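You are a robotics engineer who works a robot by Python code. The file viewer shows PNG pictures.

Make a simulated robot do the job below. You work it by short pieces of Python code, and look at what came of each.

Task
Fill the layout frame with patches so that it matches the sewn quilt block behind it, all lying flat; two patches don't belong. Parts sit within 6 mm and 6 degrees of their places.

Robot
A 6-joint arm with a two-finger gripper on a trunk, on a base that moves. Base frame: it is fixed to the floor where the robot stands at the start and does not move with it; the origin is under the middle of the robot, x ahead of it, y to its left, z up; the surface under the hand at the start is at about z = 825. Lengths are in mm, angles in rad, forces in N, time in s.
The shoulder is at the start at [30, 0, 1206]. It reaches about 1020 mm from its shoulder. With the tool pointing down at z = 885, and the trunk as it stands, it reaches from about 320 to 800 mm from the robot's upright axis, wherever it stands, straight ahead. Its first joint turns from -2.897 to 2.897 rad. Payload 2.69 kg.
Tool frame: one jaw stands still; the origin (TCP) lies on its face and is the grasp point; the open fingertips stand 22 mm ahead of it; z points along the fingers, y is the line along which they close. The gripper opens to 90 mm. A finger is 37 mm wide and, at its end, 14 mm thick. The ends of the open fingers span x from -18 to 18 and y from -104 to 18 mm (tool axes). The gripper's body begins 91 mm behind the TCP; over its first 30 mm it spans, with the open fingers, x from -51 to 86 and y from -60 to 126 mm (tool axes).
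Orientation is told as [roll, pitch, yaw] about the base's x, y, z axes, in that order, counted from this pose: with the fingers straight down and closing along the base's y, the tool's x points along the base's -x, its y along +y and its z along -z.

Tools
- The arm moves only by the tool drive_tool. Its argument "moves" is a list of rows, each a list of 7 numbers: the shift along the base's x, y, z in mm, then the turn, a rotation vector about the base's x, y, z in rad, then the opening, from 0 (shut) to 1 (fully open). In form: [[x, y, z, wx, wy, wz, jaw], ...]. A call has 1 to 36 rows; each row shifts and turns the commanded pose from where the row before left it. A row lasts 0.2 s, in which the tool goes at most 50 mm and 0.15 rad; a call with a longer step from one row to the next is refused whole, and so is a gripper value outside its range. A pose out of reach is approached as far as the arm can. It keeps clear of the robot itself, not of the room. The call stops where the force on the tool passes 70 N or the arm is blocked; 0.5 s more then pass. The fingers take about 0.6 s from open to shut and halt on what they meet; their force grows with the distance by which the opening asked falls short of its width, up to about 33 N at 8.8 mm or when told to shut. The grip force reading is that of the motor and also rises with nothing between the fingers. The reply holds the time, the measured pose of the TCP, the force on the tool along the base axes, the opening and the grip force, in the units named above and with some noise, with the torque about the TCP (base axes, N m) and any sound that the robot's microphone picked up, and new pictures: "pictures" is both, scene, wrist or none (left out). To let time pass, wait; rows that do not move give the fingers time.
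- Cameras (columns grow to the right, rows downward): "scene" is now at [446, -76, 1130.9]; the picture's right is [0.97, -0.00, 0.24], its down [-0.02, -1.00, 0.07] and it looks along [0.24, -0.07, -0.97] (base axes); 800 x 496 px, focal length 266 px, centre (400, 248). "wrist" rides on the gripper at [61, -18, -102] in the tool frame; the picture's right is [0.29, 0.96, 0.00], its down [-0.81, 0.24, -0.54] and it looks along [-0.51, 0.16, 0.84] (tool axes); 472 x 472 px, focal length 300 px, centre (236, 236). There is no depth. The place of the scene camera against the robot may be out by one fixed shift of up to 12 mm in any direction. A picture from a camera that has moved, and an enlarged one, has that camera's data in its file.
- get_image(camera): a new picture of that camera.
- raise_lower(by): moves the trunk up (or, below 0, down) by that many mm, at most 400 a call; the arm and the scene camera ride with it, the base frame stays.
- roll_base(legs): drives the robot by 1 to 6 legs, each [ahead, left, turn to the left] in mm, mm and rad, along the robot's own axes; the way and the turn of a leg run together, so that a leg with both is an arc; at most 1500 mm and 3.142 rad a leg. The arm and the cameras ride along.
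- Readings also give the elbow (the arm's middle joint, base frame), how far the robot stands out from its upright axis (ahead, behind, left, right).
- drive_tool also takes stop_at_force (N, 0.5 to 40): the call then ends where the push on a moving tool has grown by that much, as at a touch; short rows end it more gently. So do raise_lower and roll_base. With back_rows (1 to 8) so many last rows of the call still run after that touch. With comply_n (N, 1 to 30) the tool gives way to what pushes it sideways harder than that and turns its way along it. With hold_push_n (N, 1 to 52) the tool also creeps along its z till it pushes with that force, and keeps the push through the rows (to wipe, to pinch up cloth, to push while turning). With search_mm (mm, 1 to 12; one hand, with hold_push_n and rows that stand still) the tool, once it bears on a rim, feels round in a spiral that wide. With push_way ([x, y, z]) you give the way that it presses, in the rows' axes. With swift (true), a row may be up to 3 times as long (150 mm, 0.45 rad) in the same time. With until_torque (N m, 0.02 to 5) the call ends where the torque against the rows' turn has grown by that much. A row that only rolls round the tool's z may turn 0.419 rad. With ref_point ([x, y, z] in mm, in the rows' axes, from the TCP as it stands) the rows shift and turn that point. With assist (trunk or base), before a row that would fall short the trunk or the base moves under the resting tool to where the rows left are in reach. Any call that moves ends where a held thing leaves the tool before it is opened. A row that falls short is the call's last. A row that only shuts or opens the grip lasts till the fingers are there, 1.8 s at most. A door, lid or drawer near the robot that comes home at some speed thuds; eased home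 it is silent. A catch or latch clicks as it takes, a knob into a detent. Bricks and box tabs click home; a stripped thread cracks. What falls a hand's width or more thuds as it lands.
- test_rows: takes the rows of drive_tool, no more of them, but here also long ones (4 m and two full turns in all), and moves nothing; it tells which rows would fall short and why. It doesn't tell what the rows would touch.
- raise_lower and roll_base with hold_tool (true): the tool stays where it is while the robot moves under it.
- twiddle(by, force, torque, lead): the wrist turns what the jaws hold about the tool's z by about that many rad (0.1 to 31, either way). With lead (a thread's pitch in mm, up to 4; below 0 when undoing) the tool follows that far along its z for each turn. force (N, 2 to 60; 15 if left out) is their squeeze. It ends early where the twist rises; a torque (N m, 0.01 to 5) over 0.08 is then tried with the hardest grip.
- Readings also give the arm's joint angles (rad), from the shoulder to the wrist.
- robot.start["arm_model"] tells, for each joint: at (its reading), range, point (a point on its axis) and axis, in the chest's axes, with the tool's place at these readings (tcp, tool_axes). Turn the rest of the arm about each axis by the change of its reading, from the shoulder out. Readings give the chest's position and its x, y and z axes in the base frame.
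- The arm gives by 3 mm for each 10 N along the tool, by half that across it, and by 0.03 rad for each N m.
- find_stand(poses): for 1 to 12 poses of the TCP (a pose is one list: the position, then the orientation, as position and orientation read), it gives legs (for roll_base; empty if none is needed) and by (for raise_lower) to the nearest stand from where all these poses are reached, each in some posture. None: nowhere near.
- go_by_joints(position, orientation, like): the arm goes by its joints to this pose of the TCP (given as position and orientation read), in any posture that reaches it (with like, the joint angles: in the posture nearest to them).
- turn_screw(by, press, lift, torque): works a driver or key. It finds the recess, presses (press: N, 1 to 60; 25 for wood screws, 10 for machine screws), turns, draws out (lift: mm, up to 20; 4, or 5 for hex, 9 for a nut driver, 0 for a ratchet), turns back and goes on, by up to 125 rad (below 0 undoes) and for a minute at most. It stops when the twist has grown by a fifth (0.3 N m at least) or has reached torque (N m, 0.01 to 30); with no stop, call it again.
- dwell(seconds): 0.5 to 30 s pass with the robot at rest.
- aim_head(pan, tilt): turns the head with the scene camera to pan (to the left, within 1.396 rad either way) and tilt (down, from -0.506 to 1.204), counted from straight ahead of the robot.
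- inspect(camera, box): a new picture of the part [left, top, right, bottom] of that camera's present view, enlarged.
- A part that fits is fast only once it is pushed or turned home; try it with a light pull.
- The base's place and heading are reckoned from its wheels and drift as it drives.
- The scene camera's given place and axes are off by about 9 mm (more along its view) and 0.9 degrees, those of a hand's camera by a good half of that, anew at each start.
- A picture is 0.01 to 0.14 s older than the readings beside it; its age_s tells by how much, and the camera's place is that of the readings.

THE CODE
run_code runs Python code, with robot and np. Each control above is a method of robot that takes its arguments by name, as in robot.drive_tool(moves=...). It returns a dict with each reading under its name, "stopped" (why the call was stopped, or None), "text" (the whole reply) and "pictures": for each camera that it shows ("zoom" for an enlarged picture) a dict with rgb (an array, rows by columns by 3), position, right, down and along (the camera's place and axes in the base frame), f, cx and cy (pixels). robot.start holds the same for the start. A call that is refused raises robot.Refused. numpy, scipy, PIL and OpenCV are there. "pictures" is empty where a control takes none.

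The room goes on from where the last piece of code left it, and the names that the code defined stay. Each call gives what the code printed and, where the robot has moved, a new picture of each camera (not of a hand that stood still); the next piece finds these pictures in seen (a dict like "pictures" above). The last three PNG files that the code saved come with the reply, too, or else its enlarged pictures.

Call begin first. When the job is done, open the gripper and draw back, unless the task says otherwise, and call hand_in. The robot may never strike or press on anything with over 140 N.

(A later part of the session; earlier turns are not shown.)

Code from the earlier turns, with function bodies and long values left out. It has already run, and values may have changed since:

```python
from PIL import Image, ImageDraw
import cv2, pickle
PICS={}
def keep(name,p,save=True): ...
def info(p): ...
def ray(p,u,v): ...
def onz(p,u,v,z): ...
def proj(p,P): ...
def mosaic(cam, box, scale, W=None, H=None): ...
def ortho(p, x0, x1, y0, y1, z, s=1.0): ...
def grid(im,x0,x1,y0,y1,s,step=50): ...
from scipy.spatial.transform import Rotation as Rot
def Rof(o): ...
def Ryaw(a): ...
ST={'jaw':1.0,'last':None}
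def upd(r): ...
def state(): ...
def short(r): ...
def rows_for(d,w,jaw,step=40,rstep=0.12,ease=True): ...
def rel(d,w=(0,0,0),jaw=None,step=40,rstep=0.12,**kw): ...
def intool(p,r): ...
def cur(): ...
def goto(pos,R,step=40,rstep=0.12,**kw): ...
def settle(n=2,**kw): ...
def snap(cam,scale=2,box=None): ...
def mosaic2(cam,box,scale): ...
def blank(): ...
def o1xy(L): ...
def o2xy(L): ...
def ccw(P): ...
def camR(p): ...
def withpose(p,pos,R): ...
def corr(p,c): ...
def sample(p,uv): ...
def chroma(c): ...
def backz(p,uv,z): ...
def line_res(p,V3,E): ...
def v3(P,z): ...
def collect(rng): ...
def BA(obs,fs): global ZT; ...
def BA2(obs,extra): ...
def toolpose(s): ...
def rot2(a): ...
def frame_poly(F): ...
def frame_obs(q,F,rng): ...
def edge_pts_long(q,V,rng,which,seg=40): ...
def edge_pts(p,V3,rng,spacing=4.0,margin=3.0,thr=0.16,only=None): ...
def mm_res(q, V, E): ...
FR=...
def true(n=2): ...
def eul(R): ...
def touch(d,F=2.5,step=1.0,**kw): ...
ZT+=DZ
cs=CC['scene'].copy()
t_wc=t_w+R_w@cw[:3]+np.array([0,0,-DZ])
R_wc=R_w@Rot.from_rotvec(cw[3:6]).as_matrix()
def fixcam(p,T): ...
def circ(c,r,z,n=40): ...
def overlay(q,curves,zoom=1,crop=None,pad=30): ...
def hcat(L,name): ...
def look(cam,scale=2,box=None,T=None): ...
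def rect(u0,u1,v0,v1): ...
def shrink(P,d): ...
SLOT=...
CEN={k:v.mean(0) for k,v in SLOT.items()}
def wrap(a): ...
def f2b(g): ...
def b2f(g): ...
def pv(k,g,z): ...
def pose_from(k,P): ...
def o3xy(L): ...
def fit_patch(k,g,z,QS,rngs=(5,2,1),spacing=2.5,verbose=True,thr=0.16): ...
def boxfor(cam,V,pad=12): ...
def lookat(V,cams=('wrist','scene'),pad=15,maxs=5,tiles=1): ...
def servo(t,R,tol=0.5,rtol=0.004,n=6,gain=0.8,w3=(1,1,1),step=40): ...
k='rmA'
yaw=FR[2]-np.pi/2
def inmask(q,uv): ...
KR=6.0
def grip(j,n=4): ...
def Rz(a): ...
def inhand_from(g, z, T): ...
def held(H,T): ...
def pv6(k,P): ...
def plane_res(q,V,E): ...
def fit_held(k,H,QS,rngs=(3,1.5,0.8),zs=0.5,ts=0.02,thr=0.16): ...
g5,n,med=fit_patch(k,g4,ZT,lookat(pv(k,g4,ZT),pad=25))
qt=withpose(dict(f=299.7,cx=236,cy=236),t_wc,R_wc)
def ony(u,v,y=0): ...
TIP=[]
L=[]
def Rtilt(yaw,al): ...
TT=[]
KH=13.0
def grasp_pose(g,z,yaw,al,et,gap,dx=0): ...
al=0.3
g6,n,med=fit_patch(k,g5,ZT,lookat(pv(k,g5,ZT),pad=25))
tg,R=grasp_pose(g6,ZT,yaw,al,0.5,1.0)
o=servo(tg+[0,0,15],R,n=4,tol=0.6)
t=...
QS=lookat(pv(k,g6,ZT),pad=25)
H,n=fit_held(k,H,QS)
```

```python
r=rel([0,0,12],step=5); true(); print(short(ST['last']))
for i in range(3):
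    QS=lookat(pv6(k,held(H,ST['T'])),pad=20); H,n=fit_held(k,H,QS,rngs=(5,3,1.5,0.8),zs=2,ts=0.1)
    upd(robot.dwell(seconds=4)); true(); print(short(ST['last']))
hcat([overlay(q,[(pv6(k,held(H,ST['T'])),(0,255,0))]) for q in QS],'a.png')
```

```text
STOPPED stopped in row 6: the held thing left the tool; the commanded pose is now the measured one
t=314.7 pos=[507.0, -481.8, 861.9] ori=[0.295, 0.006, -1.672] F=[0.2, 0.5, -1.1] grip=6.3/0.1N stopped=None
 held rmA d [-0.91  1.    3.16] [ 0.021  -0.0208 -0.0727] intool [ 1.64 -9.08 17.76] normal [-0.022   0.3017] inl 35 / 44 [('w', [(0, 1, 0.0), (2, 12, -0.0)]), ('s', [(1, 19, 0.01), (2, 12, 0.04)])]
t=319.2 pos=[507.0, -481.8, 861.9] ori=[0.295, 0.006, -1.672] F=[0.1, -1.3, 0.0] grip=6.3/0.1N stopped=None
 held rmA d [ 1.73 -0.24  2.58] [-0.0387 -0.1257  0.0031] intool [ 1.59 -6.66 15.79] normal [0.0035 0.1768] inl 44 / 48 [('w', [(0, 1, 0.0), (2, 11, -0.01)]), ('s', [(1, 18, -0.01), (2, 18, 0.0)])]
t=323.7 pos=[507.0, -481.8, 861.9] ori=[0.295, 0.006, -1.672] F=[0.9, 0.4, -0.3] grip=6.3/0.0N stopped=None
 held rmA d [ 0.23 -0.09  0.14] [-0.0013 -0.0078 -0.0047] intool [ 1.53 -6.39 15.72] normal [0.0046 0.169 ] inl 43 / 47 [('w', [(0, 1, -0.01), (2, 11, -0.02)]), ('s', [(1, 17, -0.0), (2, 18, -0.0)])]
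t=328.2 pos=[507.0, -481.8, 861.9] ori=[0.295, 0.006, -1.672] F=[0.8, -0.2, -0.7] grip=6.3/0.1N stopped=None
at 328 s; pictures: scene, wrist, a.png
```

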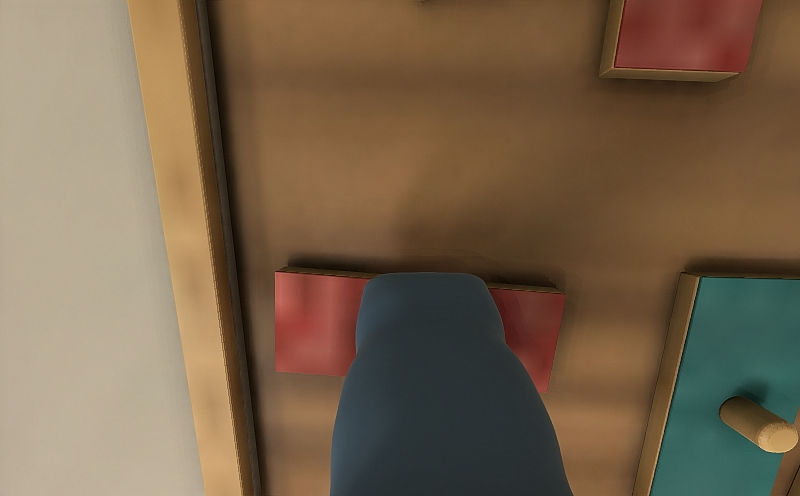

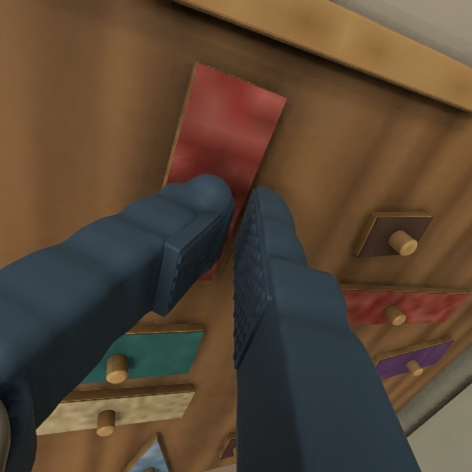

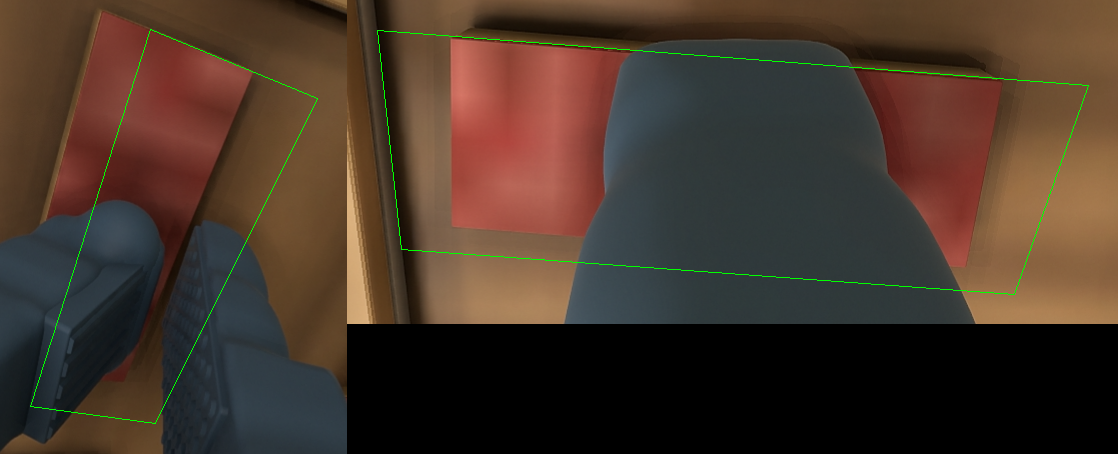

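```python
def dm(al,w): # depth of moving tip below TCP
    return 21.83+(al-0.449)*23.5+(w-11.5)*(np.sin(al)+0.18*np.cos(al))
def test_grasp(k,g,al,yaw,w0=16,w1=13,wg=9.5):
    grip(w0/90,2)
    et=max(0,dm(al,12)-22*np.cos(al))+0.2
    tg,R=grasp_pose(g,ZT,yaw,al,et,1.2)
    goto(tg+[0,0,30],R); true()
    g,n,med=fit_patch(k,g,ZT,lookat(pv(k,g,ZT),pad=35),rngs=(9,5,2,1))
    tg,R=grasp_pose(g,ZT,yaw,al,et,1.2)
    o=servo(tg+[0,0,17],R,n=4,tol=0.6); print(np.round(o[2],2))
    r=touch([0,0,-19],F=2.5,step=1.5); t,Rt=true(); print(short(ST['last']),np.round(t-tg,2))
    grip(w1/90,1)
    r=touch([0,0,-4],F=2.5,step=0.7); t,Rt=true(); print(short(ST['last']),np.round(t-tg,2))
    grip(wg/90,1); t,Rt=true(); print(short(ST['last']),np.round(t-tg,2))
    H=inhand_from(g,ZT,ST['T']); QS=lookat(pv(k,g,ZT),pad=25); H,n=fit_held(k,H,QS)
    return g,H
rel([0,0,15]); grip(0.2,2); true()
g6,n,med=fit_patch(k,g6,ZT,lookat(pv(k,g6,ZT),pad=45),rngs=(12,8,5,2,1))
g6,H=test_grasp(k,g6,0.43,yaw)
r=rel([0,0,3.5],step=2); true(); print(short(ST['last']))
for i in range(3):
    QS=lookat(pv6(k,held(H,ST['T'])),pad=20); H,n=fit_held(k,H,QS,rngs=(5,3,1.5,0.8),zs=2,ts=0.1); print('  z above table',held(H,ST['T'])[0][2]-ZT)
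    upd(robot.dwell(seconds=3)); true(); print(short(ST['last']))
keep('a',look('wrist',4,[150,130,310,290]))
```

```text
fit rmA [ 4.99862e+02 -4.79248e+02 -1.80000e-01] inl 110 / 126 med 0.03 [('w', [(0, 4, -0.02), (1, 40, -0.01), (2, 15, -0.01), (3, 18, -0.07)]), ('s', [(0, 6, -0.1), (1, 25, -0.34), (2, 15, -0.03), (3, 3, -0.06)])]
 fit rmA [ 4.99851e+02 -4.79206e+02 -1.80000e-01] inl 111 / 118 med 0.04 [('w', [(0, 1, 0.14), (1, 40, 0.03), (2, 15, -0.01), (3, 17, -0.05)]), ('s', [(0, 5, -0.04), (1, 23, -0.13), (2, 15, -0.01), (3, 2, 0.06)])]
[-0.06  0.52 -0.08]
t=340.4 pos=[503.6, -480.3, 851.3] ori=[0.427, -0.003, -1.673] F=[0.0, -0.1, -0.4] grip=15.4/0.1N stopped=None [-0.66 -0.9   2.19]
t=343.5 pos=[502.8, -481.3, 848.9] ori=[0.426, -0.002, -1.673] F=[-0.2, 0.7, 0.0] grip=12.8/0.1N stopped=None [ 0.26 -0.92  0.24]
t=344.8 pos=[503.0, -481.4, 848.4] ori=[0.424, -0.002, -1.673] F=[-0.5, 0.1, -0.1] grip=11.2/5.4N stopped=None [ 0.37 -0.95 -0.21]
 held rmA d [ 2.24 -0.16 -0.07] [-0.0008 -0.0006 -0.0086] intool [  1.01 -10.18  19.24] normal [-0.0008  0.4113] inl 120 / 124 [('w', [(0, 11, 0.03), (1, 23, -0.0), (2, 18, 0.01), (3, 16, -0.01)]), ('s', [(0, 8, -0.09), (1, 24, -0.01), (2, 18, -0.03), (3, 6, 0.01)])]
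t=346.5 pos=[501.5, -480.7, 853.0] ori=[0.424, -0.002, -1.673] F=[-0.6, -0.6, 0.2] grip=11.2/5.3N stopped=None
 held rmA d [0. 0. 0.] [-0.0003  0.0003 -0.0001] intool [  1.01 -10.18  19.24] normal [-0.0005  0.4115] inl 117 / 124 [('w', [(0, 11, 0.04), (1, 23, 0.01), (2, 18, 0.0), (3, 16, 0.0)]), ('s', [(0, 8, -0.1), (1, 24, -0.01), (2, 18, -0.02), (3, 6, 0.02)])]
  z above table 3.7322134666474085
t=350.0 pos=[501.5, -480.7, 852.9] ori=[0.424, -0.002, -1.673] F=[0.0, 0.4, -0.3] grip=11.2/5.5N stopped=None
 held rmA d [ 0.   -0.01 -0.02] [ 0.0004  0.0002 -0.0005] intool [  1.   -10.18  19.26] normal [-0.0008  0.4117] inl 117 / 124 [('w', [(0, 11, 0.03), (1, 23, 0.01), (2, 18, 0.01), (3, 16, -0.0)]), ('s', [(0, 8, -0.08), (1, 24, -0.01), (2, 18, -0.01), (3, 6, 0.02)])]
  z above table 3.7150148802863896
t=353.5 pos=[501.5, -480.7, 852.9] ori=[0.424, -0.002, -1.673] F=[0.2, 0.2, -1.4] grip=11.2/5.6N stopped=None
 held rmA d [0.01 0.01 0.01] [-0.0004 -0.0005 -0.0002] intool [  1.01 -10.17  19.25] normal [-0.0005  0.4113] inl 116 / 124 [('w', [(0, 11, 0.03), (1, 23, 0.01), (2, 18, 0.01), (3, 16, -0.0)]), ('s', [(0, 8, -0.11), (1, 24, -0.01), (2, 18, -0.02), (3, 6, 0.01)])]
  z above table 3.726224840634586
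t=357.0 pos=[501.5, -480.7, 852.9] ori=[0.424, -0.002, -1.673] F=[0.0, 0.5, -1.3] grip=11.2/5.5N stopped=None
at 357 s; pictures: scene, wrist, a.png
```

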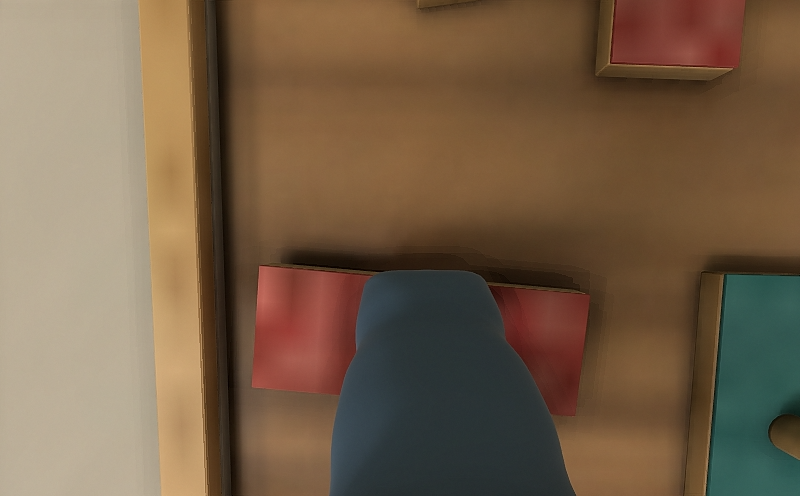

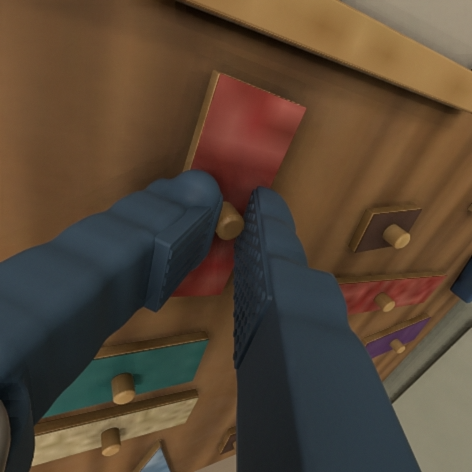

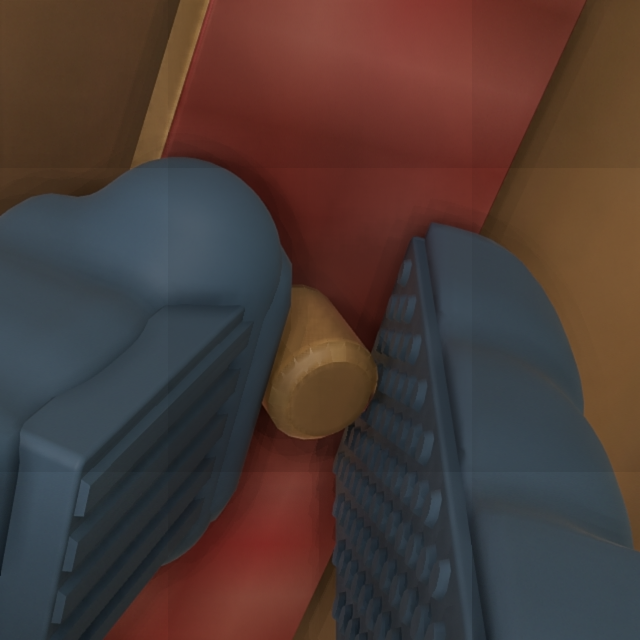

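```python
def jaw_to(w,n=3):
    ST['jaw']=w/90
    return upd(robot.drive_tool(moves=[[0,0,0,0,0,0,ST['jaw']]]*n))
r=jaw_to(6.3); true(); print(short(ST['last']))
for i in range(2):
    QS=lookat(pv6(k,held(H,ST['T'])),pad=20); H,n=fit_held(k,H,QS,rngs=(3,1.5,0.8),zs=2,ts=0.1); print('  z above table',held(H,ST['T'])[0][2]-ZT)
    upd(robot.dwell(seconds=5)); true(); print(short(ST['last']))
```

```text
t=358.5 pos=[501.7, -480.7, 853.4] ori=[0.422, 0.001, -1.674] F=[-0.1, 0.1, -0.9] grip=10.8/14.2N stopped=None
 held rmA d [ 0.28  0.1  -0.03] [ 0.004  -0.0123 -0.0115] intool [ 1.14 -9.94 19.39] normal [-0.0057  0.4004] inl 115 / 124 [('w', [(0, 11, 0.04), (1, 23, 0.01), (2, 18, 0.02), (3, 16, -0.01)]), ('s', [(0, 8, -0.07), (1, 24, -0.01), (2, 18, -0.02), (3, 6, 0.02)])]
  z above table 4.077552195458566
t=364.0 pos=[501.7, -480.8, 853.4] ori=[0.422, 0.001, -1.674] F=[0.0, -0.7, -0.9] grip=10.8/14.1N stopped=None
 held rmA d [ 0.03  0.01 -0.  ] [-0.0001  0.0001 -0.0004] intool [ 1.15 -9.92 19.4 ] normal [-0.0056  0.4005] inl 121 / 125 [('w', [(0, 11, 0.05), (1, 23, 0.01), (2, 18, 0.01), (3, 16, 0.02)]), ('s', [(0, 8, -0.09), (1, 25, 0.01), (2, 18, -0.02), (3, 6, 0.06)])]
  z above table 4.176283219114566
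t=369.5 pos=[501.7, -480.8, 853.4] ori=[0.422, 0.001, -1.674] F=[-0.7, -0.4, -0.5] grip=10.8/14.0N stopped=None
at 370 s; pictures: scene, wrist, 679_zoom.png, 683_zoom.png, 685_zoom.png
```

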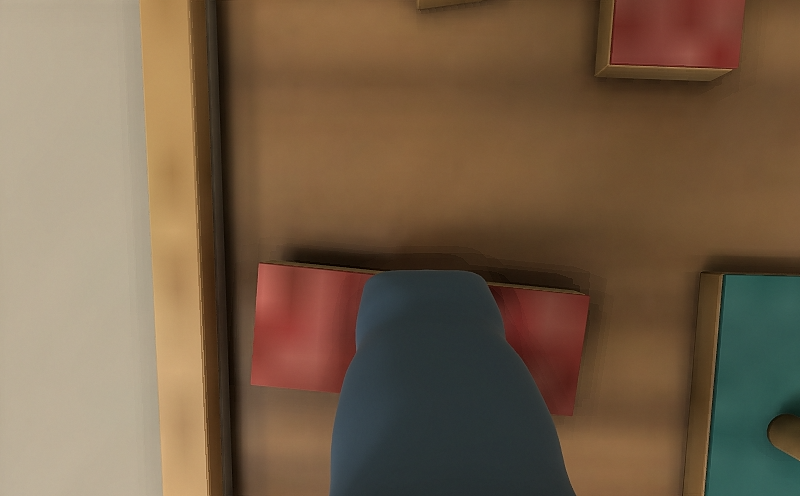

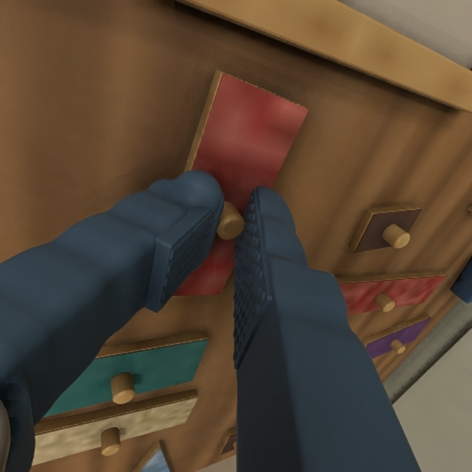

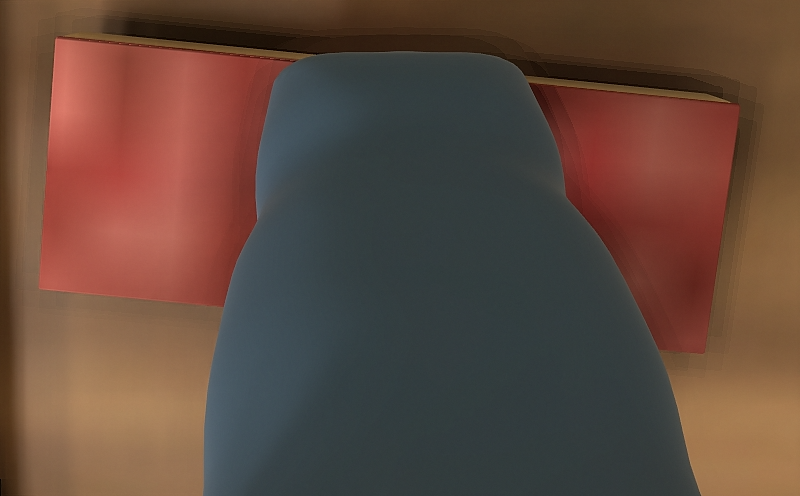

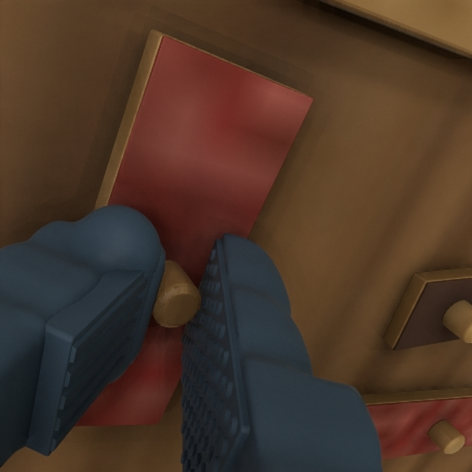

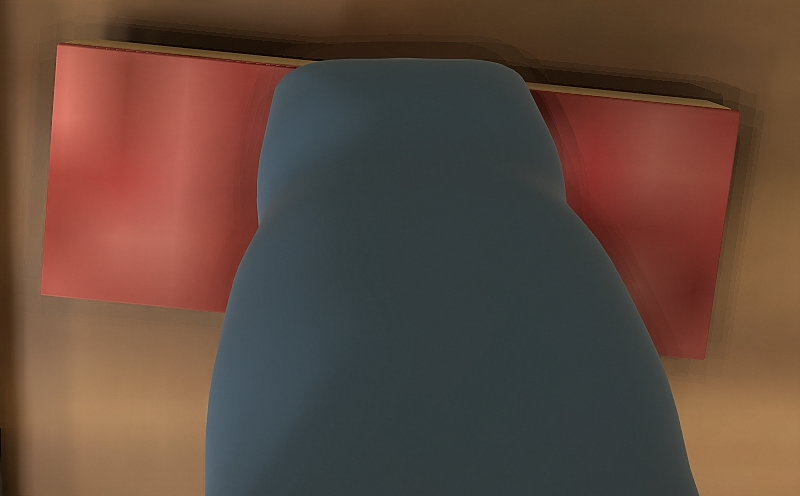

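```python
ZF=FR[5]+6.0
def tool_for(H,g,z):
    R=Rz(g[2])@H[1].T; return np.r_[g[:2],z]-R@H[0],R
def held_g(H,T):
    P=held(H,T); return np.r_[P[0][:2],np.arctan2(P[1][1,0],P[1][0,0])],P[0][2],P[1][:2,2]
def see_held(k,H,pad=15,**kw):
    QS=lookat(pv6(k,held(H,ST['T'])),pad=pad); H,n=fit_held(k,H,QS,**kw); ST['QS']=QS
    if n<25: raise RuntimeError('poor in-hand fit')
    return H
def report(k,H,tag=''):
    g,z,nrm=held_g(H,ST['T']); f=b2f(g); a=wrap(2*f[2])/2
    print(tag,'off nominal u,v: %.2f %.2f ang %.4f dz %.2f tilt %s'%(f[0]-CEN[k][0],f[1]-CEN[k][1],a,z-ZF,np.round(nrm,4)),'F',ST['last']['ft_force'],'grip',ST['last']['grip_width'],ST['last']['grasp_force'])
    return np.r_[f[:2]-CEN[k],a],z-ZF
def servo_patch(H,g,z,tol=0.45,n=8,rtol=0.004,ttol=0.012,ztol=1.2):
    for i in range(n+1):
        T=true(); gc,zc,nrm=held_g(H,T); e=np.r_[g[:2]-gc[:2],z-zc]; ea=wrap(g[2]-gc[2])
        w=np.array([nrm[1],-nrm[0],ea]); 
        ok_t=np.abs(w[:2]).max()<ttol; ok_a=abs(ea)<rtol
        if (np.abs(rot2(FR[2]).T@e[:2]).max()<tol and abs(e[2])<ztol and ok_t and ok_a) or i==n: break
        if ok_t: w[:2]=0
        if ok_a: w[2]=0
        if np.linalg.norm(w)<0.03: w*=0.8
        ref=np.r_[gc[:2],zc]-T[0]; gn=1.0 if np.linalg.norm(e)>4 else 0.75
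        d=e*gn-(Rot.from_rotvec(w).apply(ref)-ref)
        r=rel(d,w,step=15)
        if r['stopped']: raise RuntimeError(r['stopped'])
    return i,e,ea
def carry(H,g,z,step=35,rstep=0.11,via=None):
    t,R=tool_for(H,g,z); p,Rc_=true()
    w=Rot.from_matrix(R@Rc_.T).as_rotvec()
    r=rel(t-p,w,step=step,rstep=rstep)
    if r['stopped']: raise RuntimeError(r['stopped'])
    true()
def fview(QS,k,s=5,m=25,z=None,polys=()):
    # ortho views in frame axes (u right, v up) round slot k
    lo=SLOT[k].min(0)-m; hi=SLOT[k].max(0)+m
    return [fortho(q,lo,hi,s,z,polys) for q in QS]
def fortho(q,lo,hi,s,z=None,polys=()):
    z=ZF if z is None else z
    us=lo[0]+(np.arange(int((hi[0]-lo[0])*s))+0.5)/s; vs=hi[1]-(np.arange(int((hi[1]-lo[1])*s))+0.5)/s
    U,V=np.meshgrid(us,vs); XY=FR[:2]+np.stack([U-160,V-144],-1)@rot2(FR[2]-np.pi/2).T
    P=np.concatenate([XY,np.full(U.shape+(1,),z)],-1); uv=proj(q,P).astype(np.float32)-0.5
    uv[(P-q['position'])@q['along']<5]=-1000
    I=Image.fromarray(cv2.remap(q['rgb'],uv[...,0],uv[...,1],cv2.INTER_CUBIC)); d=ImageDraw.Draw(I)
    for pl in polys:
        for x,y in pl: 
            x=(x-lo[0])*s-0.5;y=(hi[1]-y)*s-0.5; d.line([x-4,y,x+4,y],fill=(0,255,0)); d.line([x,y-4,x,y+4],fill=(0,255,0))
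    return I
r=rel([0,0,45],step=15); true()
gt=f2b([CEN[k][0]+2,CEN[k][1]+2,np.pi])
carry(H,gt,ZF+35); H=see_held(k,H); report(k,H,'over')
print(servo_patch(H,gt,ZF+10)); report(k,H,'hover')
r=touch([0,0,-13],F=2.0,step=1.0); print(short(r)); true(); H=see_held(k,H); report(k,H,'down')
hcat(fview(lookat(v3(np.array([f2b([*p,0])[:2] for p in SLOT[k]]),ZF),pad=40),k),'a.png')
```

```text
held rmA d [ 0.03 -0.05 -0.02] [ 0.0058  0.0017 -0.0017] intool [ 1.12 -9.97 19.4 ] normal [-0.0073  0.3952] inl 131 / 131 [('w', [(0, 11, 0.03), (1, 23, 0.01), (2, 18, 0.01), (3, 16, 0.03)]), ('s', [(0, 16, -0.01), (1, 26, 0.02), (2, 18, -0.02), (3, 3, 0.11)])]
over off nominal u,v: 0.71 0.34 ang -0.0022 dz 36.09 tilt [-0.0025 -0.0157] F [1.1, -1.2, -0.8] grip 10.3 14.2
(2, array([-0.41066049,  0.05882472,  0.31136708]), np.float64(0.0010862412783003705))
hover off nominal u,v: 2.02 2.41 ang -0.0011 dz 9.69 tilt [-0.0002 -0.0003] F [-0.9, -0.3, -0.5] grip 10.3 14.2
t=383.0 pos=[427.1, -84.9, 852.8] ori=[0.407, -0.008, -0.002] F=[0.2, 0.0, -0.1] grip=10.3/14.1N stopped=stopped in row 10: the force on the tool changed by as much as was asked; the commanded pose now lies on the row's line, as far along as the tool got
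 held rmA d [-0.04  0.12  0.01] [ 0.0062 -0.0005 -0.0012] intool [ 1.16 -9.86 19.44] normal [-0.0067  0.3895] inl 131 / 131 [('w', [(0, 11, -0.02), (1, 23, 0.02), (2, 18, 0.01), (3, 16, -0.07)]), ('s', [(0, 16, -0.03), (1, 26, -0.03), (2, 18, -0.08), (3, 3, 0.17)])]
down off nominal u,v: 1.88 2.39 ang -0.0021 dz 1.29 tilt [-0.0009 -0.0067] F [-0.6, -0.5, 0.9] grip 10.3 14.6
at 384 s; pictures: scene, wrist, a.png
```

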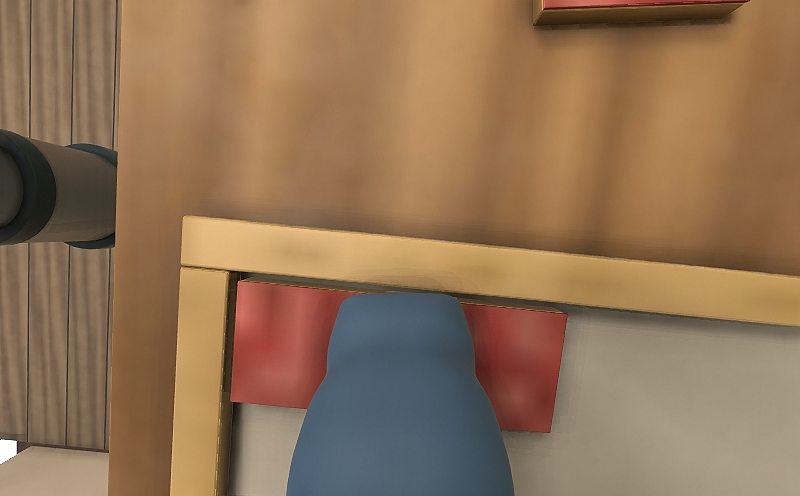

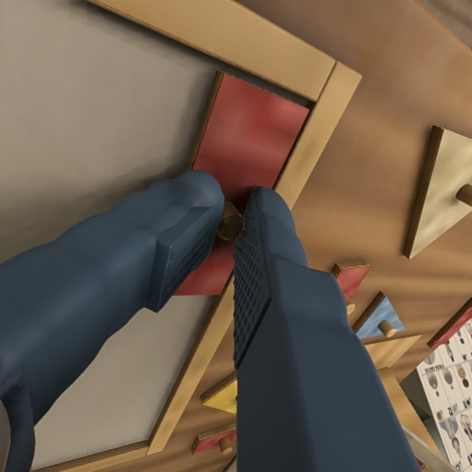

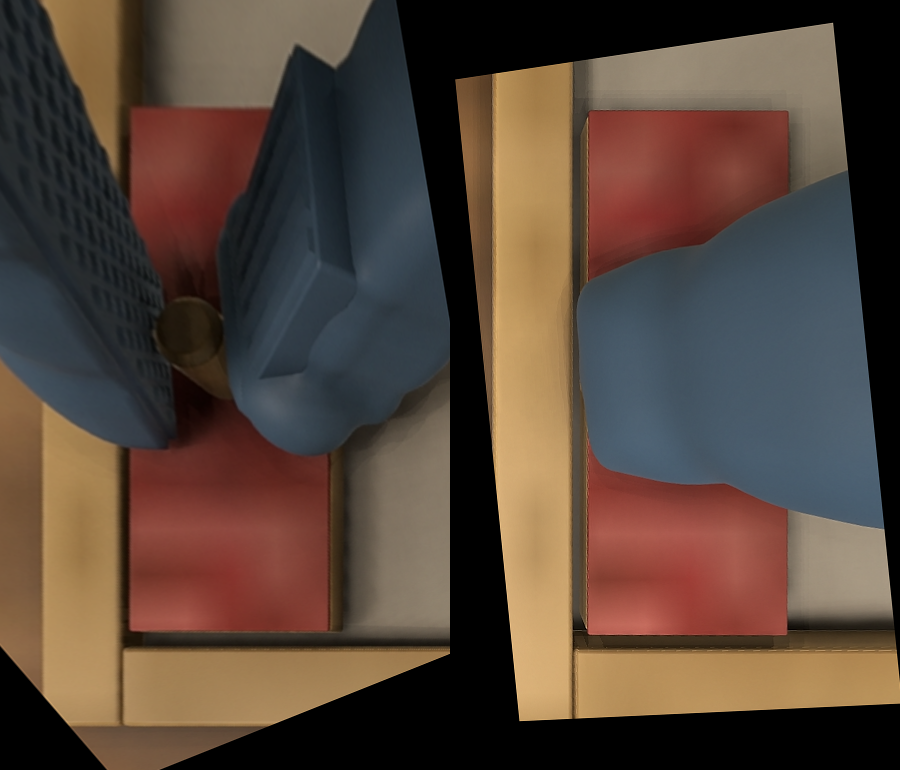

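```python
def fdir(du,dv): return np.r_[rot2(FR[2]-np.pi/2)@[du,dv],0]
r=touch([0,0,-3],F=3.0,step=0.5); print(short(r)); true(3); H=see_held(k,H); report(k,H,'down')
r=touch(fdir(-4.5,0),F=3,step=0.5); print(short(r)); true(3); H=see_held(k,H); report(k,H,'left')
r=touch(fdir(0,-4.5),F=3,step=0.5); print(short(r)); true(3); H=see_held(k,H); report(k,H,'near')
hcat(fview(lookat(v3(np.array([f2b([*p,0])[:2] for p in SLOT[k]]),ZF),pad=40),k),'a.png')
```

```text
t=384.9 pos=[427.0, -84.9, 852.8] ori=[0.407, -0.008, -0.002] F=[-0.9, 0.1, 1.1] grip=10.3/13.8N stopped=stopped in row 4: the force on the tool changed by as much as was asked; the commanded pose now lies on the row's line, as far along as the tool got
 held rmA d [-0.    0.01  0.  ] [ 0.0006 -0.0003 -0.0002] intool [ 1.16 -9.85 19.45] normal [-0.0064  0.3889] inl 128 / 131 [('w', [(0, 11, -0.03), (1, 23, 0.02), (2, 18, 0.01), (3, 16, -0.11)]), ('s', [(0, 16, -0.03), (1, 26, -0.04), (2, 18, -0.07), (3, 3, 0.2)])]
down off nominal u,v: 1.80 2.26 ang -0.0025 dz 1.30 tilt [-0.0012 -0.0072] F [1.0, -0.3, 0.1] grip 10.3 13.9
t=387.7 pos=[427.4, -82.4, 854.2] ori=[0.407, -0.008, -0.002] F=[-0.2, -0.8, 0.2] grip=10.3/14.6N stopped=stopped in row 9: the force on the tool changed by as much as was asked; the commanded pose now lies on the row's line, as far along as the tool got
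 held rmA d [-0.01 -0.07 -0.03] [0.0006 0.001  0.0015] intool [ 1.17 -9.93 19.44] normal [-0.0075  0.3884] inl 128 / 131 [('w', [(0, 11, -0.03), (1, 23, 0.03), (2, 18, 0.04), (3, 16, -0.07)]), ('s', [(0, 16, -0.04), (1, 26, -0.04), (2, 18, -0.11), (3, 3, 0.1)])]
left off nominal u,v: -0.75 2.85 ang -0.0005 dz 1.35 tilt [-0.0004 -0.0083] F [0.2, -0.1, 3.5] grip 10.3 13.9
t=389.8 pos=[427.3, -82.5, 853.4] ori=[0.407, -0.008, -0.002] F=[-0.6, -1.6, 0.2] grip=10.3/14.1N stopped=stopped in row 4: the force on the tool changed by as much as was asked; the commanded pose now lies on the row's line, as far along as the tool got
 held rmA d [-0.02 -0.02 -0.04] [-0.0016 -0.0008 -0.    ] intool [ 1.2  -9.96 19.47] normal [-0.0067  0.3898] inl 125 / 130 [('w', [(0, 10, -0.02), (1, 23, 0.02), (2, 18, 0.03), (3, 16, -0.17)]), ('s', [(0, 16, -0.04), (1, 26, -0.04), (2, 18, -0.11), (3, 3, 0.13)])]
near off nominal u,v: -0.74 1.68 ang -0.0005 dz 1.34 tilt [-0.0008 -0.0059] F [-1.1, -0.7, 1.0] grip 10.3 13.9
at 390 s; pictures: scene, wrist, a.png
```

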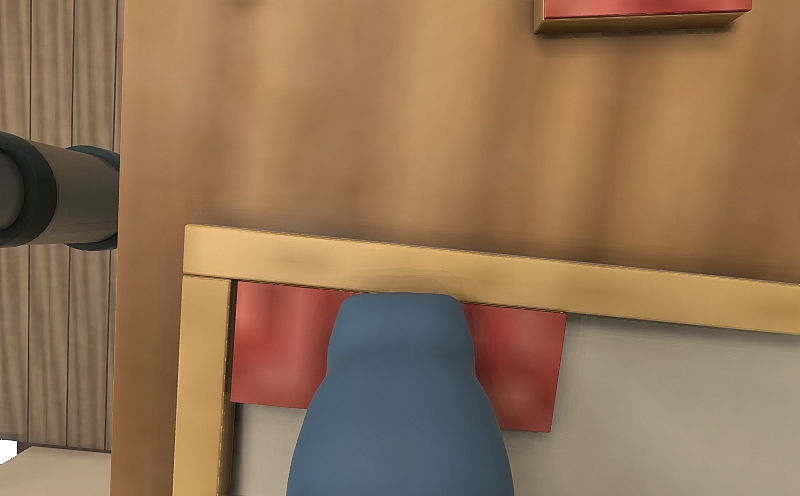

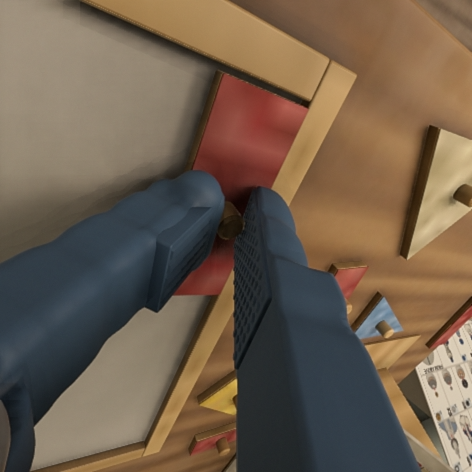

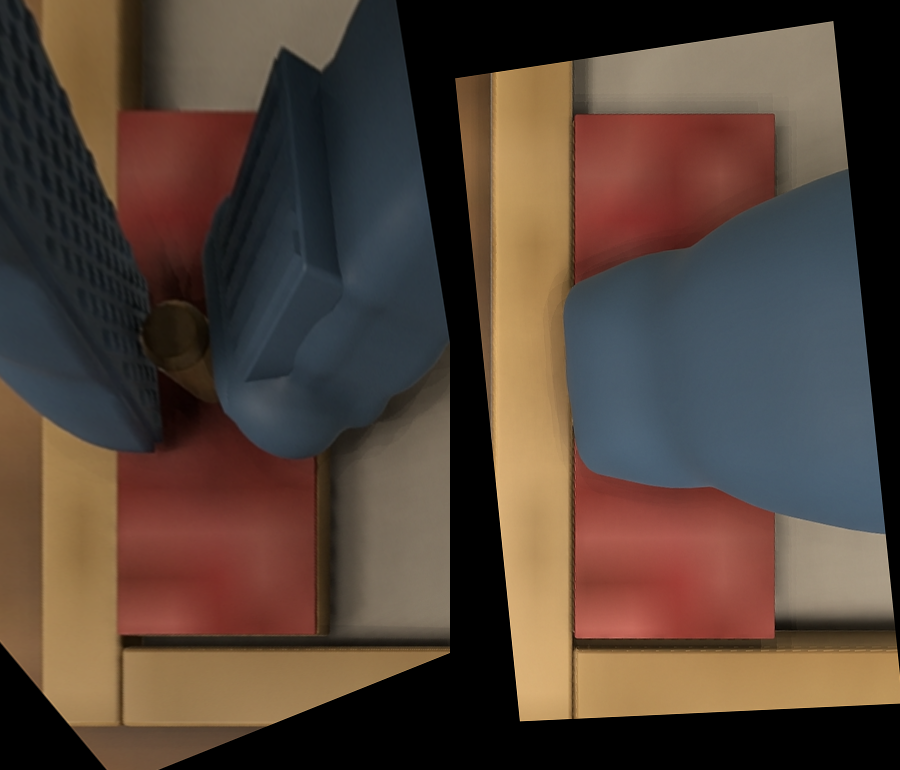

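```python
ZF=832.25
def offs(k,H):
    g,z,nrm=held_g(H,ST['T']); f=b2f(g); return np.r_[f[:2]-CEN[k],wrap(2*f[2])/2],z-ZF
def seat(k,H,tgt,tol=0.3,n=8,zt=0.5,verbose=False):
    for i in range(n+1):
        true(3); o,dz=offs(k,H); e=np.array(tgt)-o[:2]; F=np.array(ST['last']['ft_force'])
        if verbose: print('   seat',np.round(o,3),round(dz,2),F)
        if (np.abs(e).max()<tol and dz<1.2 and np.linalg.norm(F)<3.5) or i==n: break
        d=fdir(*e)*(0.9 if np.abs(e).max()<1 else 1.0)
        d[2]=0.6*(zt-dz)+0.15*max(0,F[2]-1)
        Fl=F[:2]; fl=np.linalg.norm(Fl)
        if fl>3:   # blocked: do not push further against it
            u=Fl/fl; d[:2]-=u*min(0,d[:2]@u); d[:2]+=u*0.1*(fl-2)
        m=max(1,int(np.ceil(np.linalg.norm(d)/0.8)))
        r=upd(robot.drive_tool(moves=[list(map(float,np.r_[d/m,0,0,0,ST['jaw']]))]*m,stop_at_force=8))
        if r['stopped']: print('   seat stop',r['ft_force'])
    return o,dz,i
def release(k,H):
    r=jaw_to(12.9,4); true(); print(' opened',short(ST['last']))
    hd=ST['T'][1][:,1].copy(); hd[2]=0; hd/=np.linalg.norm(hd)
    upd(robot.drive_tool(moves=[[0,0,1.0,0,0,0,ST['jaw']]]*2+[list(map(float,np.r_[hd*0.3+[0,0,1.5],0,0,0,ST['jaw']]))]))
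    ST['jaw']=17/90
    upd(robot.drive_tool(moves=[[0,0,2.5,0,0,0,14/90],[0,0,4,0,0,0,16.5/90],[0,0,8,0,0,0,17/90],[0,0,12,0,0,0,17/90],[0,0,8,0,0,0,17/90]]))
    true()
PLACED={}
def measure_placed(k,f0,verbose=True,pad=20):
    g=f2b(f0); QS=lookat(pv(k,g,ZF),pad=pad); g,n,med=fit_patch(k,g,ZF,QS,rngs=(2,1,0.6),verbose=verbose); f=b2f(g)
    PLACED[k]=f; print(' PLACED',k,'off %.2f %.2f ang %.4f'%(f[0]-CEN[k][0],f[1]-CEN[k][1],wrap(2*f[2])/2),n,round(med,2)); return QS
print(seat(k,H,(-0.9,-0.9),verbose=True)); H=see_held(k,H); report(k,H,'seated')
f0=b2f(held_g(H,ST['T'])[0]); release(k,H); QS=measure_placed(k,f0)
hcat(fview(QS,k),'a.png')
```

```text
seat [-7.410e-01  1.672e+00 -1.000e-03] 0.14 [-1.3 -1.4  0.6]
   seat [-1.127e+00 -2.230e-01 -1.000e-03] 1.4 [ 0.5 -2.5  0.2]
   seat [-0.469 -0.726 -0.001] 0.61 [ 2.3 -2.   4.4]
   seat [-0.658 -0.742 -0.001] 0.9 [ 0.3 -3.7  0.7]
   seat [-0.597 -0.722 -0.001] 0.7 [ 1.4 -1.4  3.1]
   seat [-0.516 -0.71  -0.001] 0.69 [ 0.8 -1.7  2.7]
   seat [-0.562 -0.7   -0.001] 0.76 [ 0.  -3.4  3.2]
   seat [-0.634 -0.708 -0.001] 0.77 [ 0.7 -3.7  2.8]
   seat [-0.625 -0.707 -0.001] 0.77 [ 0.  -4.3  3.6]
(array([-0.62513742, -0.70670186, -0.00096093]), np.float64(0.7735627457135479), 8)
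 held rmA d [ 0.1   0.13 -0.54] [-0.0035  0.0016  0.0005] intool [  1.11 -10.05  20.02] normal [-0.0083  0.3931] inl 125 / 129 [('w', [(0, 9, -0.03), (1, 23, 0.03), (2, 18, 0.02), (3, 16, -0.07)]), ('s', [(0, 16, -0.04), (1, 26, -0.04), (2, 18, -0.07), (3, 3, 0.04)])]
seated off nominal u,v: -0.76 -0.63 ang -0.0004 dz 0.23 tilt [ 0.0004 -0.0016] F [0.0, -4.3, 3.6] grip 10.3 12.5
 opened t=402.7 pos=[423.2, -84.0, 854.7] ori=[0.409, -0.005, -0.001] F=[-0.3, 0.0, 0.0] grip=12.2/0.0N stopped=None
 fit rmA [423.216 -83.873   1.468] inl 105 / 141 med 0.09 [('w', [(1, 40, 0.06), (2, 15, 0.0), (3, 19, 0.01)]), ('s', [(0, 11, -0.13), (1, 40, -0.36), (2, 15, -0.06), (3, 1, 0.3)])]
 PLACED rmA off -0.91 -0.57 ang -0.0013 105 0.09
at 406 s; pictures: scene, wrist, a.png
```

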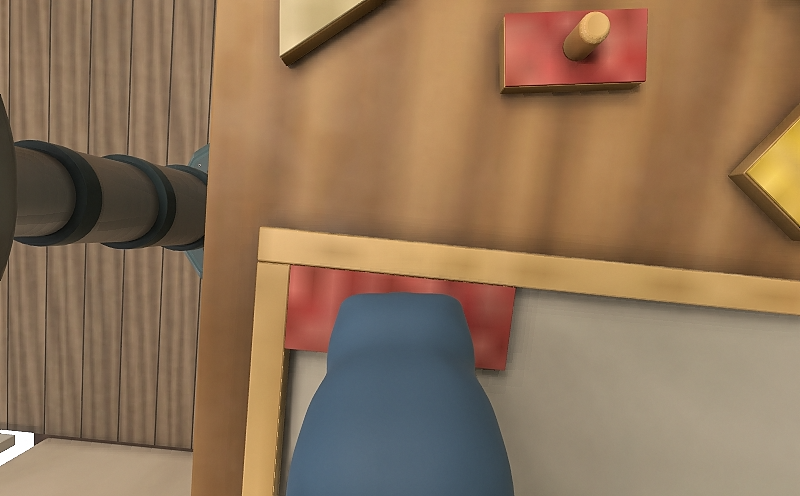

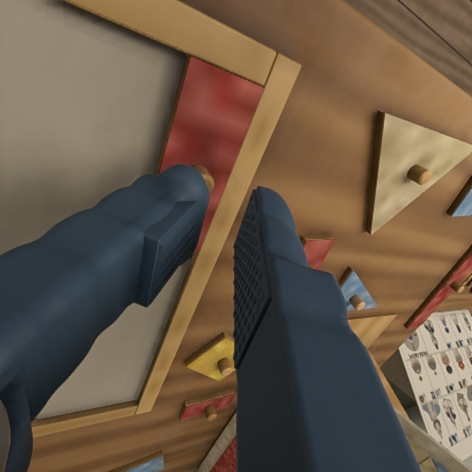

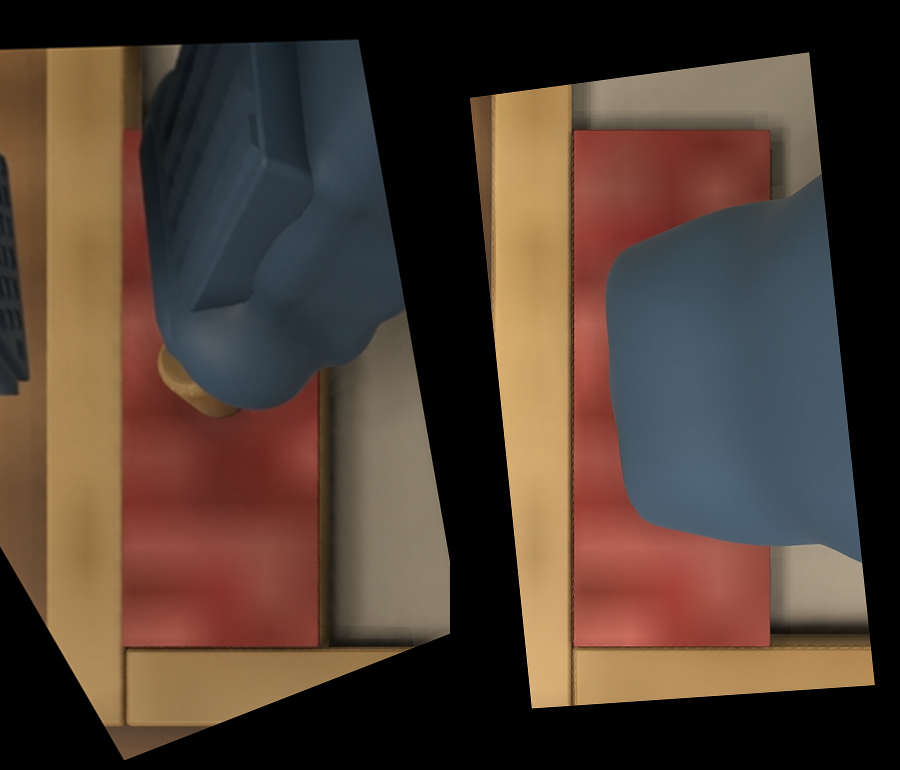

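```python
true(); q=look('wrist',2); m=chroma(q['rgb'].astype(float))[...,1]>0.0
pts=[]
for u in range(4,400,14):
    col=np.where(m[280:700,u])[0]
    if len(col): pts.append((u/2,(280+col[0])/2))
al=0.425
for X in (12,19):
    out=[]
    for u,v in pts:
        d=ray(qt,u,v); P=t_wc+d*(X-t_wc[0])/d[0]
        out.append((round(P[1]*np.cos(al)+P[2]*np.sin(al)+1.1+4.5),round(21.7+2.7-(P[2]*np.cos(al)-P[1]*np.sin(al)))))
    print(X,out[::-1])
print(ST['last']['grip_width']); blank()
```

```text
12 [(-3, -14), (-5, -20), (-8, -21), (-12, -20), (-16, -16), (-20, -10), (-24, -7), (-27, -7), (-30, -5), (-33, 0), (-36, 6), (-39, 7), (-41, 10), (-44, 13), (-46, 16), (-48, 21), (-50, 22), (-52, 23), (-54, 25), (-56, 27), (-57, 29), (-59, 32), (-60, 34), (-61, 37), (-63, 38), (-64, 39), (-65, 40), (-66, 41), (-67, 42)]
19 [(-11, 3), (-12, -2), (-14, -3), (-18, -3), (-21, 1), (-25, 6), (-28, 9), (-31, 9), (-33, 11), (-36, 15), (-39, 20), (-41, 21), (-43, 23), (-45, 26), (-47, 29), (-49, 32), (-51, 34), (-52, 35), (-54, 36), (-55, 38), (-57, 40), (-58, 42), (-59, 44), (-60, 46), (-61, 47), (-63, 48), (-64, 49), (-65, 50), (-66, 51)]
16.8
at 406 s; pictures: scene, wrist, x.png
```

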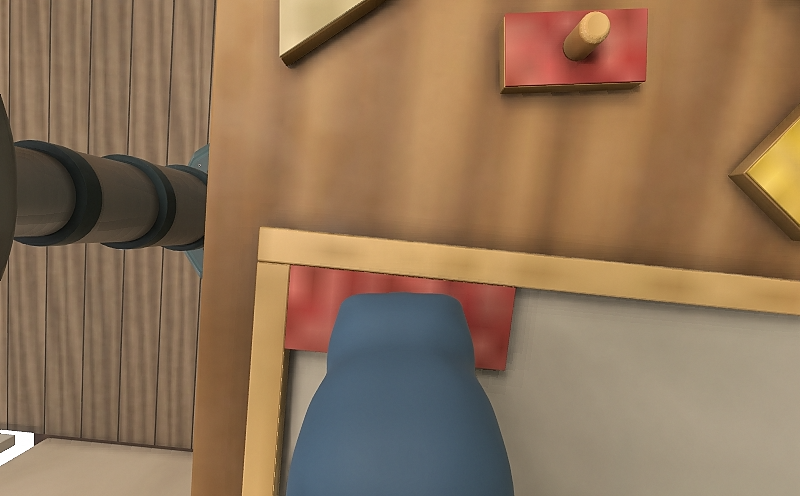

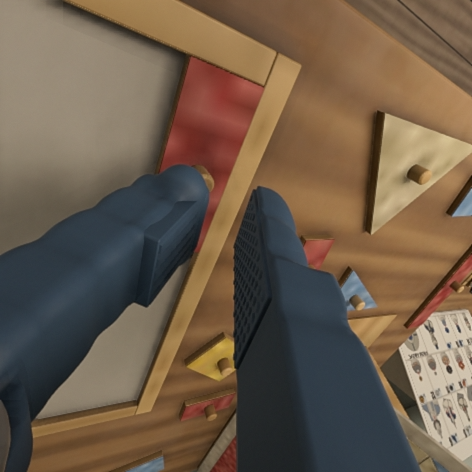

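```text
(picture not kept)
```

```python
AM=robot.start['arm_model']; JI=[0,1,3,4,5,6]
JP=np.array(AM['point'])[JI]; JA=np.array(AM['axis'])[JI]; JA/=np.linalg.norm(JA,axis=1)[:,None]; J0=np.array(AM['at'])[JI]; JR=np.array(AM['range'])[JI]
TA=np.array(AM['tool_axes']).T
def fk(q):
    R=np.eye(3); t=np.zeros(3); P=[];A=[]
    for i in range(6):
        P.append(R@JP[i]+t); A.append(R@JA[i])
        Ri=Rot.from_rotvec(JA[i]*(q[i]-J0[i])).as_matrix(); t=t+R@(JP[i]-Ri@JP[i]); R=R@Ri
    return R@np.array(AM['tcp'])+t,R@TA,np.array(P),np.array(A)
def ik(t,R,q0,chest=None):
    c=np.array(ST['last']['chest position']) if chest is None else np.array(chest); Rc_=np.array(ST['last']['chest axes']).T
    t=Rc_.T@(t-c); R=Rc_.T@R; q=np.array(q0,float)
    for it in range(40):
        p,Rq,P,A=fk(q); e=np.r_[(t-p)/300,Rot.from_matrix(R@Rq.T).as_rotvec()]
        if np.abs(e).max()<1e-3: break
        J=np.vstack([np.cross(A,p-P).T/300,A.T]); dq=J.T@np.linalg.solve(J@J.T+1e-3*np.eye(6),e); q+=dq*min(1,0.4/np.abs(dq).max())
    return q,np.abs(e).max()<3e-3,P@Rc_.T+c
def ik_pose(t,R,chest=None):
    c=np.array(ST['last']['chest position']) if chest is None else np.array(chest)
    az=np.arctan2(t[1]-c[1],t[0]-c[0]); y=np.arctan2(R[1,0]*-1,R[0,0]*-1)
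    q,ok,P=ik(t,R,[-az,0.9,1.6,0,0.7,wrap(az-y)],chest)
    ok=ok and (q>JR[:,0]+0.08).all() and (q<JR[:,1]-0.08).all() and q[2]>0.45
    return q,ok,P
# obstacles, kept in frame coordinates so that they follow a re-located frame
def tof(P): P=np.array(P,float); return np.c_[(P[:,:2]-FR[:2])@rot2(FR[2]-np.pi/2)+[160,144],P[:,2]]
def tob(P): P=np.array(P,float); return np.c_[FR[:2]+(P[:,:2]-[160,144])@rot2(FR[2]-np.pi/2).T,P[:,2]]
def quad(a,b,c,d,st=8):
    a,b,c,d=map(np.array,(a,b,c,d)); n=int(np.linalg.norm(b-a)/st)+2; m=int(np.linalg.norm(d-a)/st)+2
    return np.array([(a*(1-s)+b*s)*(1-t)+(d*(1-s)+c*s)*t for s in np.linspace(0,1,n) for t in np.linspace(0,1,m)])
# triangulate the block's corners from corrected views
def tri(L):
    A=np.zeros((3,3));b=np.zeros(3)
    for q,u,v in L:
        d=ray(q,u,v); M=np.eye(3)-np.outer(d,d); A+=M; b+=M@q['position']
    return np.linalg.solve(A,b)
def sc(p): p=dict(p); p['cam']='scene'; return corr(p,cs)
qb=sc(PICS['m_block']); q4=sc(PICS['s4']); q6=sc(PICS['s6'])
TL=tri([(qb,531,35),(q6,311,347)]); TR=tri([(qb,1026,520),(q4,699,60),(q6,543,321)]); BL=tri([(qb,36,802),(q4,405,181),(q6,298,352)]); BR=tri([(qb,566,927),(q4,545,200)])
print(np.round([TL,TR,BL,BR]))
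print('brace feet',np.round(onz(q6,336,263,826)),np.round(onz(q6,428,266,826)),'table back',np.round(onz(q6,461,212,820)),np.round(onz(q4,545,215,820)),np.round(onz(q4,520,490,820)))
print('sheet',np.round(tri([(q6,366,149),(qb,252,357)])),np.round(onz(q6,366,149,760)))
r=ST['last']; t,R=ST['T']; print(ik_pose(t,R)[:2],r['joint angles']); blank()
```

```text
[[ 607.  225. 1101.]
 [ 952.  193. 1101.]
 [ 593.   66.  822.]
 [ 948.   37.  821.]]
brace feet [678. 251. 826.] [896. 225. 826.] table back [989. 353. 820.] [950.   1. 820.] [ 886. -673.  820.]
sheet [776. 503. 723.] [766. 496. 760.]
(array([ 0.42236008,  0.78185814,  2.15146819,  0.81352474,  0.52505611,
       -1.19513006]), np.True_) [0.424, 0.773, 0.0, 2.159, 0.815, 0.524, -1.199]
at 406 s; pictures: x.png
```

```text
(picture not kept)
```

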